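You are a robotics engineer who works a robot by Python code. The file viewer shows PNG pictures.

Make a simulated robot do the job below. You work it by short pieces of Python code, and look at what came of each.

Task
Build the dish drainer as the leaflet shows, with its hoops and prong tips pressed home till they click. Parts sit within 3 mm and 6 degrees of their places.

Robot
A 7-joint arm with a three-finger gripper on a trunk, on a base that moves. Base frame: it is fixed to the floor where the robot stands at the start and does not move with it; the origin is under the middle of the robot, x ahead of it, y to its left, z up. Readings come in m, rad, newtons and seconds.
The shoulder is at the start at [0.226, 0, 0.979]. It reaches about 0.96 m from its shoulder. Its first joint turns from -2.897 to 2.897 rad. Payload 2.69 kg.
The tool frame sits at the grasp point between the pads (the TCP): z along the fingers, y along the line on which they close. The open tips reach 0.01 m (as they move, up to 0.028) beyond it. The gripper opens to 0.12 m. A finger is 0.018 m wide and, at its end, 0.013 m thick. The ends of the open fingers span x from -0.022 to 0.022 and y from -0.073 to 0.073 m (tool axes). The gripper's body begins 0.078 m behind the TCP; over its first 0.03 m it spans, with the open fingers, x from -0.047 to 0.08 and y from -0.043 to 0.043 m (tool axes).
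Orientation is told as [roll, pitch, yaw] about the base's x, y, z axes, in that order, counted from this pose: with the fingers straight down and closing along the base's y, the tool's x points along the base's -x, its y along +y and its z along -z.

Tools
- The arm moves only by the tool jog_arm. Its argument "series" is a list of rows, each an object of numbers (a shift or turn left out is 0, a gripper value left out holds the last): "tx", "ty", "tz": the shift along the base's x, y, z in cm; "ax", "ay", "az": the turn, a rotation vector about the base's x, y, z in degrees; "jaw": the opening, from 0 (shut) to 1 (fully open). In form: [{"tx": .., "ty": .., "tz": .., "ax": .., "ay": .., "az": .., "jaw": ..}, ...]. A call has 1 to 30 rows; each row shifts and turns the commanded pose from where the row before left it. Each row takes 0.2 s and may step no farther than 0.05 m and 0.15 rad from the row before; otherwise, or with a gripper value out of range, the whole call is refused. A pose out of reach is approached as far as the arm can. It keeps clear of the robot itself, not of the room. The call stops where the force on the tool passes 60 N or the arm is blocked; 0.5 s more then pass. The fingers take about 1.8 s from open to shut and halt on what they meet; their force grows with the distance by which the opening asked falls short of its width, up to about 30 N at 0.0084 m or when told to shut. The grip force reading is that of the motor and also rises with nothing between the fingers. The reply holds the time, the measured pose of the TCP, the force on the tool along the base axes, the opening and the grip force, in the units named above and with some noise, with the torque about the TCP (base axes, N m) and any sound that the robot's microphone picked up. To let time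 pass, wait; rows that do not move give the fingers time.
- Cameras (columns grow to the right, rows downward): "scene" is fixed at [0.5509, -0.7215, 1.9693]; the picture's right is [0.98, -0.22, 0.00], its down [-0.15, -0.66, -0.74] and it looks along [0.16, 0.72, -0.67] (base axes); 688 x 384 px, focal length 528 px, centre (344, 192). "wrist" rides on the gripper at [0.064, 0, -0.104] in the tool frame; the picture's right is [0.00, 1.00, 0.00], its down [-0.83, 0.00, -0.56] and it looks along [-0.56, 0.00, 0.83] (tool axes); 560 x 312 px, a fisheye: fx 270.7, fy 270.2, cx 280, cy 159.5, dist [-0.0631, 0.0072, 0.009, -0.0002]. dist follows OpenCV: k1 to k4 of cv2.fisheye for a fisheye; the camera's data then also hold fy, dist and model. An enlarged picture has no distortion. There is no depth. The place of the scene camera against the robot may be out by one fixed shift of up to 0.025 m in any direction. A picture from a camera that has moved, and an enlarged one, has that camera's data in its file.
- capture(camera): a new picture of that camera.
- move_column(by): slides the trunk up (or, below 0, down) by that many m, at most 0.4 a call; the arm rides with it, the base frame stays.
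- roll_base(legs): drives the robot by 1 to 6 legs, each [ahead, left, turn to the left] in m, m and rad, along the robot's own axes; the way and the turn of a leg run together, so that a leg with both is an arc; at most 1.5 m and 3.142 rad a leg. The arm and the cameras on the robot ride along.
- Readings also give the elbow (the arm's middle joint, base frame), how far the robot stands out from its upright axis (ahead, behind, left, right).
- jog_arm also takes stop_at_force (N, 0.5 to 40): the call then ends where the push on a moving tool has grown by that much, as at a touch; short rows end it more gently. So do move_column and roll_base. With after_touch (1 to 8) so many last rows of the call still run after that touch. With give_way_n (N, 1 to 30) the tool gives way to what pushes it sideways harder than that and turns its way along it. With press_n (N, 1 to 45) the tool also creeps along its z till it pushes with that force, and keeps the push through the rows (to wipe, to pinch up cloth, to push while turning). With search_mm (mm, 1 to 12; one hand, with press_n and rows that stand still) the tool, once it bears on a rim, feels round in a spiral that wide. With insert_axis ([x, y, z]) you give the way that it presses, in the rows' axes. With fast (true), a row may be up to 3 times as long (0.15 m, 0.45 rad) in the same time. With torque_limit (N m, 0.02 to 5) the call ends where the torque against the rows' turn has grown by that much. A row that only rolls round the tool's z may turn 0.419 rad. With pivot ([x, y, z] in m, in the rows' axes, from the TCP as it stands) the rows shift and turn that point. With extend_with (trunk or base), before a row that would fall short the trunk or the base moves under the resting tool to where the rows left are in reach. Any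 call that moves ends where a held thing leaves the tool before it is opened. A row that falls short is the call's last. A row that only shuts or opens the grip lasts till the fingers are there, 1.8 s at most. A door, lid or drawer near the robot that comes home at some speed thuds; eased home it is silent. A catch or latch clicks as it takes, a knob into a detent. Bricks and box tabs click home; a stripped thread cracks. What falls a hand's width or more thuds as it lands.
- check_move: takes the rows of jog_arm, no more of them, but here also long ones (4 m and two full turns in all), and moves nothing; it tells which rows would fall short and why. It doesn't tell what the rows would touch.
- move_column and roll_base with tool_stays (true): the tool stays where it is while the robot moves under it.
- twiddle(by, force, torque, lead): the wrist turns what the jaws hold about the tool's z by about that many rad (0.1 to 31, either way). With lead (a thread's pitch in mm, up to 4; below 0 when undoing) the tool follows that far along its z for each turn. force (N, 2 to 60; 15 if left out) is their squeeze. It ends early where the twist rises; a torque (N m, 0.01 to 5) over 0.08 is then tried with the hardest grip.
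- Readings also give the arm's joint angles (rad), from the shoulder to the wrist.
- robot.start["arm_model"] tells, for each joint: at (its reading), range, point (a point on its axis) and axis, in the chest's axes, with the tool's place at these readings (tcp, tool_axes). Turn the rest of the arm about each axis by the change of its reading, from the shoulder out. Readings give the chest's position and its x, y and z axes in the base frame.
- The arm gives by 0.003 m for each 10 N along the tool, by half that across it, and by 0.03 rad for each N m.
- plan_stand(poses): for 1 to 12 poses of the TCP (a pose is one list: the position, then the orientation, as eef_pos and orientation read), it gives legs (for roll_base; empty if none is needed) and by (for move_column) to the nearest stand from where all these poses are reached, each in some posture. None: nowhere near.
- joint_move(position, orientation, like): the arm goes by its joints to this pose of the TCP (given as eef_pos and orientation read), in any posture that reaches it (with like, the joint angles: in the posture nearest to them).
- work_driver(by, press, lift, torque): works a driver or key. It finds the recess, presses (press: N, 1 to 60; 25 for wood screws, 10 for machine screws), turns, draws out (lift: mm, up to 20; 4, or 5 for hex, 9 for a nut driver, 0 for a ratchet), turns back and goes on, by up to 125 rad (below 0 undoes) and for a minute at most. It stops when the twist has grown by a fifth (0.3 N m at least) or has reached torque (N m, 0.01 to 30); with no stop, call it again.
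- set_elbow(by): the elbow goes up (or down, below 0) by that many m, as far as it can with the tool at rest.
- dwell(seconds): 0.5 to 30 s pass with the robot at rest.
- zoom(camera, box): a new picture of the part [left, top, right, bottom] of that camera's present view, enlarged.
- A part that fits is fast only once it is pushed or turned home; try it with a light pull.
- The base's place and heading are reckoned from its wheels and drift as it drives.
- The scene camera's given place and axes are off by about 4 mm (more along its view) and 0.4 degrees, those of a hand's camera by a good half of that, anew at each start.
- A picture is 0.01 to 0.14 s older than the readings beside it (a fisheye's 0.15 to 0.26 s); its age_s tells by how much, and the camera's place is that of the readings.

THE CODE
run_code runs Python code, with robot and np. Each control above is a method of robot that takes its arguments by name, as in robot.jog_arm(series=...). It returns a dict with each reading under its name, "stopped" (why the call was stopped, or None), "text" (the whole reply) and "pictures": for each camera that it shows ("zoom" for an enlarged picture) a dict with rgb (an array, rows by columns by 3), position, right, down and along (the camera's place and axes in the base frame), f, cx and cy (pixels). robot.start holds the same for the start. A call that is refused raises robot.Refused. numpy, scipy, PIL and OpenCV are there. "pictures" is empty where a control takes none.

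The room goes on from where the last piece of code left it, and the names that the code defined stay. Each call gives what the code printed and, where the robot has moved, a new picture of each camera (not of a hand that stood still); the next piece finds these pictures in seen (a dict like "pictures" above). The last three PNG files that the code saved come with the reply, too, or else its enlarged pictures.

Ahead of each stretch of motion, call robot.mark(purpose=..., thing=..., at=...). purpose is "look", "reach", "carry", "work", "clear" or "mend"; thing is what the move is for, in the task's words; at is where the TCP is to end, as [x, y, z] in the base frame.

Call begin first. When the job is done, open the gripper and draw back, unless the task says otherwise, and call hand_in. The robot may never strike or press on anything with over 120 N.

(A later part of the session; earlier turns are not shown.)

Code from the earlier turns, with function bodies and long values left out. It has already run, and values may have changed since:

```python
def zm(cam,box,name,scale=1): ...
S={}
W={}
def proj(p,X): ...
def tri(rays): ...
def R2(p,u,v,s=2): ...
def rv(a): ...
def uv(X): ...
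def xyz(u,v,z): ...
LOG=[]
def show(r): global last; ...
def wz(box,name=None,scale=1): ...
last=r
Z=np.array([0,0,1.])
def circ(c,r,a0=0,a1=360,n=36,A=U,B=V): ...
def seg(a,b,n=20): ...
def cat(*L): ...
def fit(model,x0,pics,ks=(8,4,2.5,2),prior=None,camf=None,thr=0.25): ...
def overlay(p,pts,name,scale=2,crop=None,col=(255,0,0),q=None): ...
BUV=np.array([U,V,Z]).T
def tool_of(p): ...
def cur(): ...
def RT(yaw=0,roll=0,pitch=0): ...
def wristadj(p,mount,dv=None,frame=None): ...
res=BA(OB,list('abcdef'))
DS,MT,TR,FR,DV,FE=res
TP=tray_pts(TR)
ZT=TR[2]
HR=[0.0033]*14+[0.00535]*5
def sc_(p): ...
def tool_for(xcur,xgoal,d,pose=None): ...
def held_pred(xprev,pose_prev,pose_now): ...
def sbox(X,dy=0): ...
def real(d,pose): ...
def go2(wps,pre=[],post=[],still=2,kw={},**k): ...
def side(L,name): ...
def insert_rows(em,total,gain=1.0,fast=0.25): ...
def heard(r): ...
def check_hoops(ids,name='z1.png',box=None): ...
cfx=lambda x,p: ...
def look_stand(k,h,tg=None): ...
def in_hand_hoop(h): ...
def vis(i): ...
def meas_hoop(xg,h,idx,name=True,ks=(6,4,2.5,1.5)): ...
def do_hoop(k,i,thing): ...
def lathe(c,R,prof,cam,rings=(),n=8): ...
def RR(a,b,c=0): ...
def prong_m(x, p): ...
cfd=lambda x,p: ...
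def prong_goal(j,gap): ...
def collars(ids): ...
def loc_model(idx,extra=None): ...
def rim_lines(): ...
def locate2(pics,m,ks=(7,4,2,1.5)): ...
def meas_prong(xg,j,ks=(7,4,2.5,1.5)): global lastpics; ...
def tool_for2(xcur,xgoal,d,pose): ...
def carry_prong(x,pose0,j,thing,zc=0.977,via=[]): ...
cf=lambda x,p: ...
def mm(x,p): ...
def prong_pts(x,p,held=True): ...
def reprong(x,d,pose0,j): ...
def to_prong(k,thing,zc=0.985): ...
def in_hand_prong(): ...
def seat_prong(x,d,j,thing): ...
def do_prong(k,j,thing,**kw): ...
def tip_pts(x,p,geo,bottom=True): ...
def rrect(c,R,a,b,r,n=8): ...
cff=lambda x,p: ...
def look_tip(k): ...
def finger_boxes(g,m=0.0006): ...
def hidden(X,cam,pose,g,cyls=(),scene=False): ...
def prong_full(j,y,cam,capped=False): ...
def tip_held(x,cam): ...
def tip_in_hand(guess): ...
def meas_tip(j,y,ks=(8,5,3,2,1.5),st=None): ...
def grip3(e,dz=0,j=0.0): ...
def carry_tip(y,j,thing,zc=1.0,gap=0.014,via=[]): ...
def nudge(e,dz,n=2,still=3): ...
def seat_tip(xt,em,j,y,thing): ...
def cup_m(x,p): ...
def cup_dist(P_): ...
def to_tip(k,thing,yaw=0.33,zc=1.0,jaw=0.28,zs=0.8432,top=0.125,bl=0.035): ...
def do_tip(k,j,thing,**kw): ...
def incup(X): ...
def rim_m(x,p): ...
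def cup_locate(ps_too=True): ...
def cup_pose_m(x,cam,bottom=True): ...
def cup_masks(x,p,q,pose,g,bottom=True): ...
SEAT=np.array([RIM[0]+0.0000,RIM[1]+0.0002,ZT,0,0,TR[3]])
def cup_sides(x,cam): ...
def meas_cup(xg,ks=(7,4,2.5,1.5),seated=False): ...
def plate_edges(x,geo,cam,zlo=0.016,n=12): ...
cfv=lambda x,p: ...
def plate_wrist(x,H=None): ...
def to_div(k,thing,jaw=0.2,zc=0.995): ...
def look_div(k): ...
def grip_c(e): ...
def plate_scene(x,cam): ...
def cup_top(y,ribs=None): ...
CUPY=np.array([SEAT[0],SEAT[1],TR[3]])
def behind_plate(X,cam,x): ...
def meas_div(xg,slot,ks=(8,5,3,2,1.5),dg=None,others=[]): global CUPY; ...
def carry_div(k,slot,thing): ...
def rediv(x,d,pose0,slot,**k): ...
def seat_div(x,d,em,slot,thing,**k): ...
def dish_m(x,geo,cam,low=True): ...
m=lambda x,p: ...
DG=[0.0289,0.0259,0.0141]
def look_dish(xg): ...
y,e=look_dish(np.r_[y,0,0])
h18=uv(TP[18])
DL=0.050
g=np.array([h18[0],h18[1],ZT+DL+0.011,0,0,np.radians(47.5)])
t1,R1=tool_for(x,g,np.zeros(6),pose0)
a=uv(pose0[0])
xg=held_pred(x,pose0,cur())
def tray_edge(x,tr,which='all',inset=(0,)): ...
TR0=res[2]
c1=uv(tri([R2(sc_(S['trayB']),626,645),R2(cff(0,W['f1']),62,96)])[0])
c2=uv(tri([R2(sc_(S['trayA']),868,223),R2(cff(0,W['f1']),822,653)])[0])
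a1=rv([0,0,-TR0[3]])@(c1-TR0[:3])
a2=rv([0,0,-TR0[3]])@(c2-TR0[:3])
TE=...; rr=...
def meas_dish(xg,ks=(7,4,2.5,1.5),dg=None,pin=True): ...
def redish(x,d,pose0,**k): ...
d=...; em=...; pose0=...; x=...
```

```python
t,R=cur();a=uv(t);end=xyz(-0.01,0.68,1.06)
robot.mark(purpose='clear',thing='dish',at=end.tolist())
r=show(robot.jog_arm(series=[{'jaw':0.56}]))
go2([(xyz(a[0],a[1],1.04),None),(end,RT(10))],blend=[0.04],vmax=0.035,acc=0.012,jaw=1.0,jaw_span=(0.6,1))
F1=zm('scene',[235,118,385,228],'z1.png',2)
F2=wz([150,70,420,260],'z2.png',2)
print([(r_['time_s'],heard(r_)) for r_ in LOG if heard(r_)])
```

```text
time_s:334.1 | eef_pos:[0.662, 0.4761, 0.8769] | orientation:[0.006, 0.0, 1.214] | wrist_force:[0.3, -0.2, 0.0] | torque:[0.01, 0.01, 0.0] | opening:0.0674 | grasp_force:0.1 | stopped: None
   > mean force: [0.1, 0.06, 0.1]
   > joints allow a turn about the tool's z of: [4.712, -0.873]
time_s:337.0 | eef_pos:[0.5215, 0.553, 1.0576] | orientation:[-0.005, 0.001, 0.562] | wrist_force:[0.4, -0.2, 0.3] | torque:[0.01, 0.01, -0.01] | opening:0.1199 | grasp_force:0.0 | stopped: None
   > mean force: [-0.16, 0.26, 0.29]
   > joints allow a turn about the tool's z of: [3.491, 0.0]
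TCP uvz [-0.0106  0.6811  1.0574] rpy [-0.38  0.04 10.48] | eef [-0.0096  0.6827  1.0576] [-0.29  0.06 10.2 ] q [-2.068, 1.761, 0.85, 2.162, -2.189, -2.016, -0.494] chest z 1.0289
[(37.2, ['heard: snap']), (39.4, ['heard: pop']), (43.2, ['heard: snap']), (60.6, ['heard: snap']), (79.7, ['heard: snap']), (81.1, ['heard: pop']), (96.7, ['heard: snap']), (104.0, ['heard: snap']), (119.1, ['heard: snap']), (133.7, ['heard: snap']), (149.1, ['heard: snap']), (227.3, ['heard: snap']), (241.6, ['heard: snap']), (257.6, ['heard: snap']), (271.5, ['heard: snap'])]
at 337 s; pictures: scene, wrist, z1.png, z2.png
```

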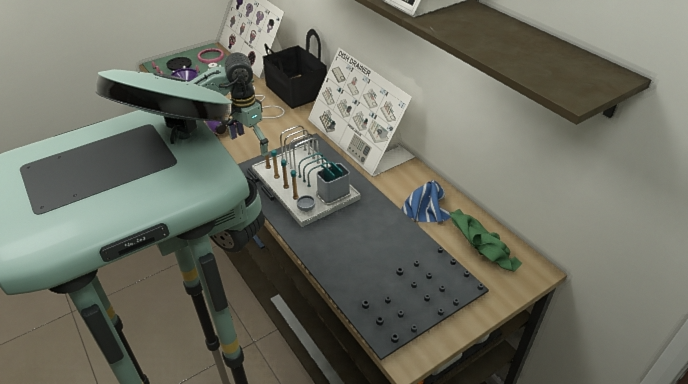

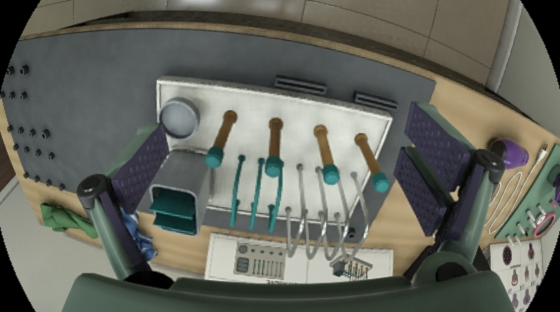

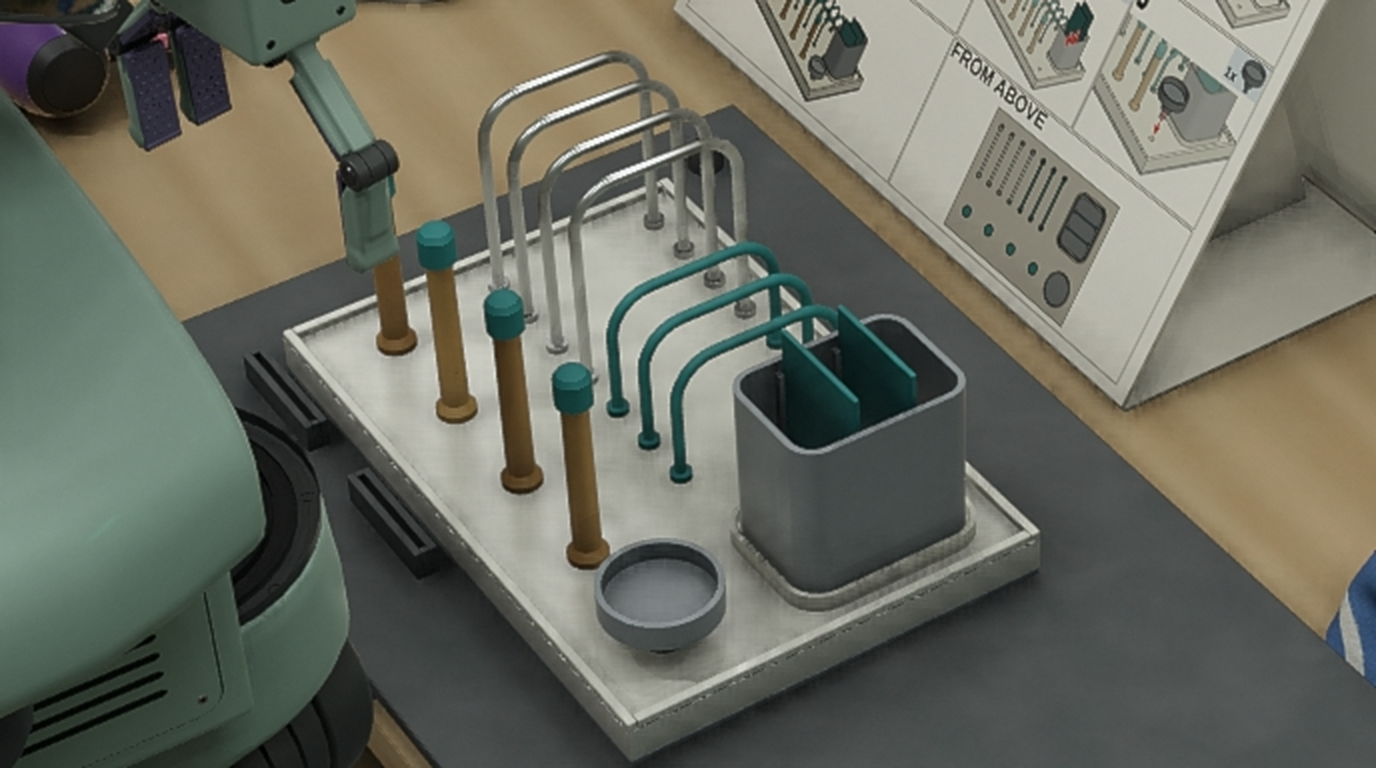

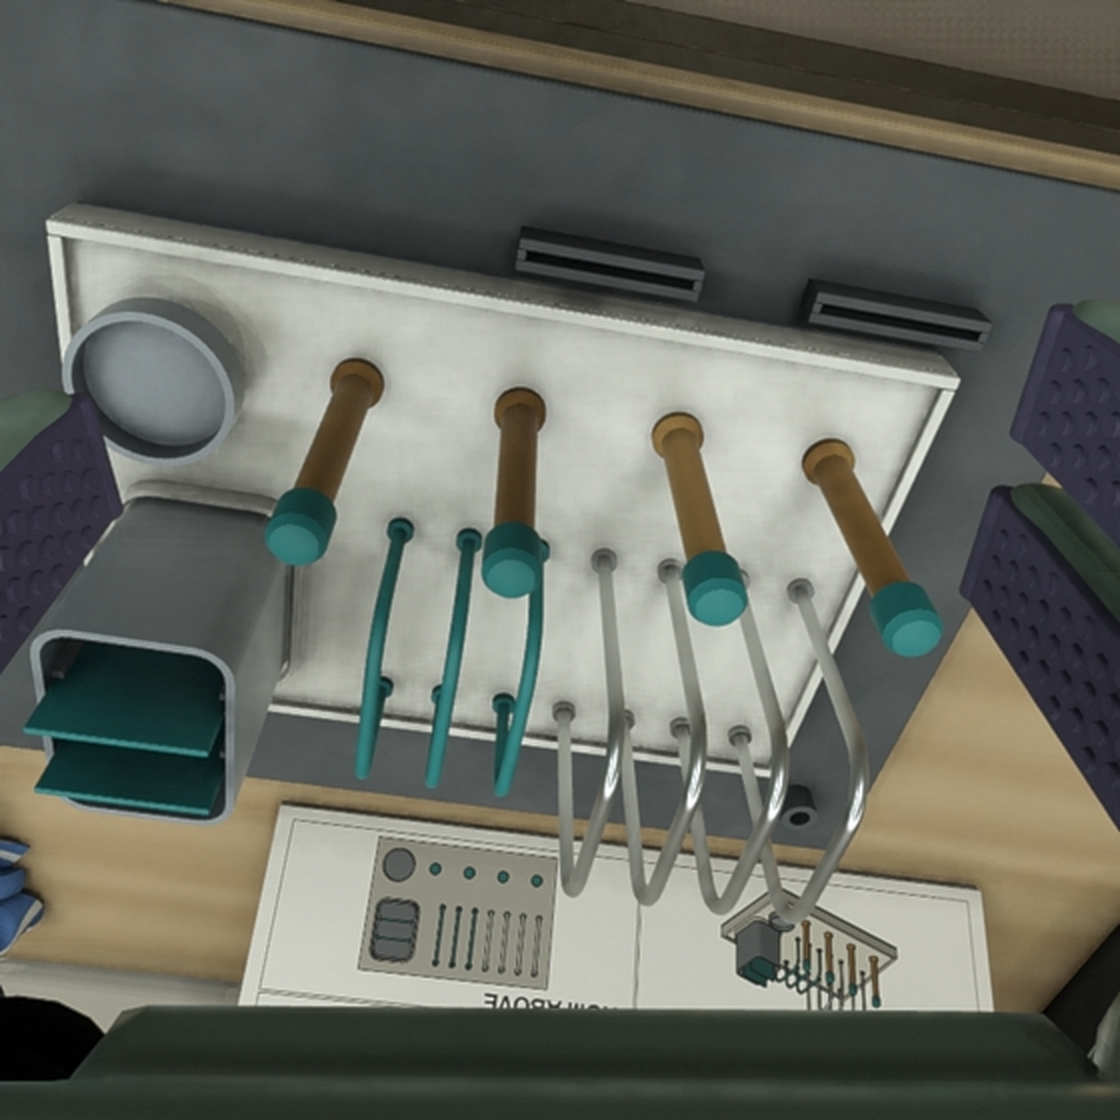

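```python
ps=robot.zoom(camera='scene',box=[255,153,369,217])['pictures']['zoom'];q=sc_(ps);cam=np.array(q['position'])
pw=wz([150,70,420,260]);pose=tool_of(pw)
cf=lambda y,p: sc_(p) if p['f']>3000 else wristadj(p,MT,dE)
M_=cat(tray_edge(TE,TR,'corner',(0,)),*[lathe(TP[i],BUV,[(0.008,0.035,0.003,8)],np.array(pw['position']),[(0.0002,0.0055,'near')]) for i in (0,3,5,6)])
dE,rr=fit(lambda x,p:M_,np.zeros(6),[pw],ks=(5,3,2),camf=lambda x,p:wristadj(p,MT,x),prior=np.r_[[0.002]*3,[0.003]*3]);print(rr)
for j in range(14,18):
    m=lambda y,p: prong_full(j,y,np.array(p['position']),True)
    y,rr=fit(m,np.zeros(4),[ps,pw],ks=(4,2.5,1.5),camf=cf,prior=np.array([0.002,0.002,0.1,0.1]));print('prong',j,(y[:2]*1000).round(1),np.degrees(y[2:]).round(1),rr)
m=lambda y,p: dish_m(y,DG,np.array(p['position']))
y,rr=fit(m,np.r_[uv(TP[18])+[0,0,0.034],0,0],[ps,pw],ks=(2,1.5,1.2),camf=cf,thr=0.15);print('dish',((y[:3]-uv(TP[18]))*1000).round(1),np.degrees(y[3:]).round(1),rr)
m=lambda y,p: cup_pose_m(y,None,False)
y,rr=fit(m,np.r_[CUPY[:2],ZT,0,0,TR[3]],[ps,pw],ks=(2,1.5,1.2),camf=cf,thr=0.15,prior=np.r_[[0.003]*3,[0.02]*3]);print('cup',((y[:3]-SEAT[:3])*1000).round(1),np.degrees(y[3:]-SEAT[3:]).round(1),rr)
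check_hoops(range(7),box=[255,122,369,186])
```

```text
[(167, 0.14)]
prong 14 [ 0.1 -0.2] [-0.1  0.4] [(30, 0.25), (40, 0.14)]
prong 15 [-0.4  0.2] [ 0.3 -0.2] [(40, 0.14), (40, 0.14)]
prong 16 [0.3 0.2] [ 0.2 -0.2] [(40, 0.19), (40, 0.15)]
prong 17 [-0.5 -0.3] [ 0.1 -0.1] [(40, 0.17), (40, 0.11)]
dish [-0.3 -0.4 33.9] [0.2 0.1] [(140, 0.13), (138, 0.2)]
cup [-0.4 -0.4 -1. ] [ 0.   0.1 -0.3] [(108, 0.11), (106, 0.19)]
hoop 0 above seat mm 0.32 tilt [ 0.1  -0.11] [(132, 0.31)]
hoop 1 above seat mm 0.15 tilt [-0.11 -0.03] [(145, 0.33)]
hoop 2 above seat mm 0.14 tilt [ 0.19 -0.2 ] [(149, 0.31)]
hoop 3 above seat mm 0.1 tilt [ 0.15 -0.23] [(141, 0.27)]
hoop 4 above seat mm 0.42 tilt [ 0.49 -0.28] [(138, 0.38)]
hoop 5 above seat mm 0.92 tilt [ 0.94 -0.71] [(117, 0.49)]
hoop 6 above seat mm 0.78 tilt [ 0.96 -1.12] [(86, 0.39)]
at 337 s; pictures: z1.png
```

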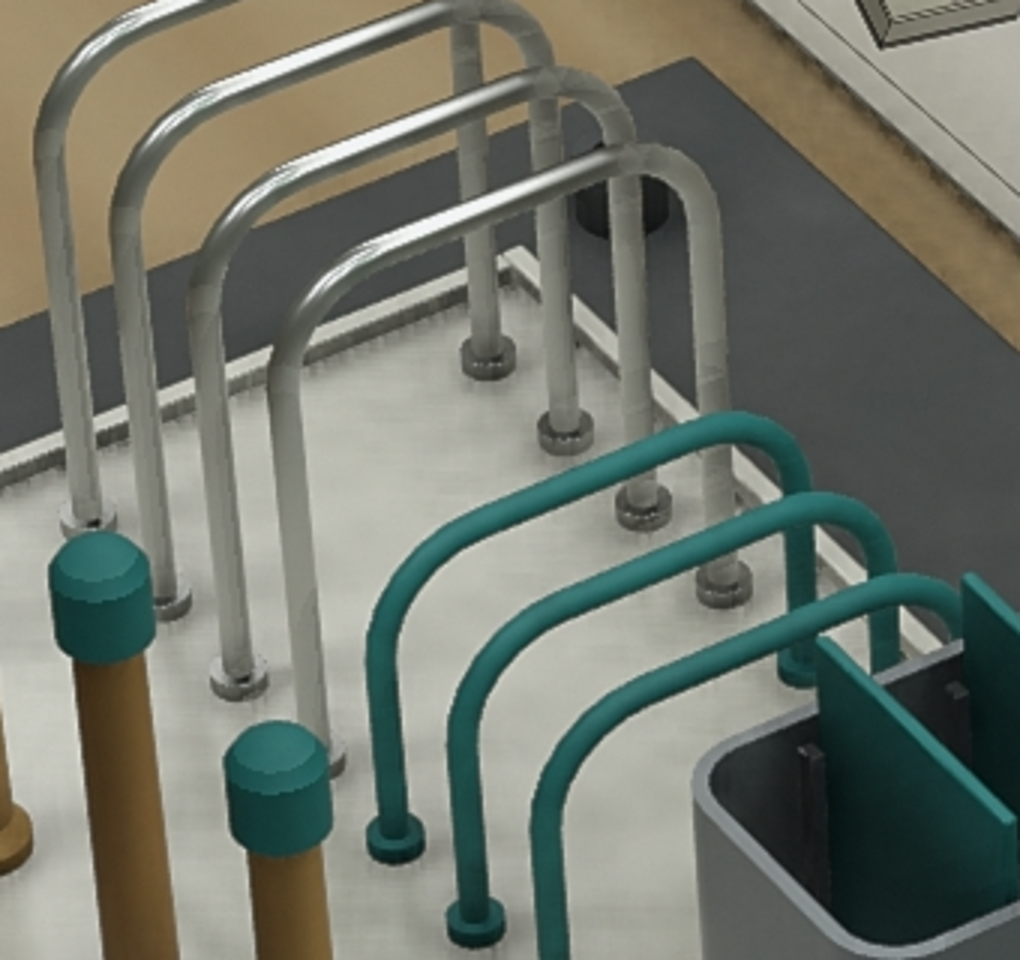

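Request:
hand_in()

```text
Handed in.
```

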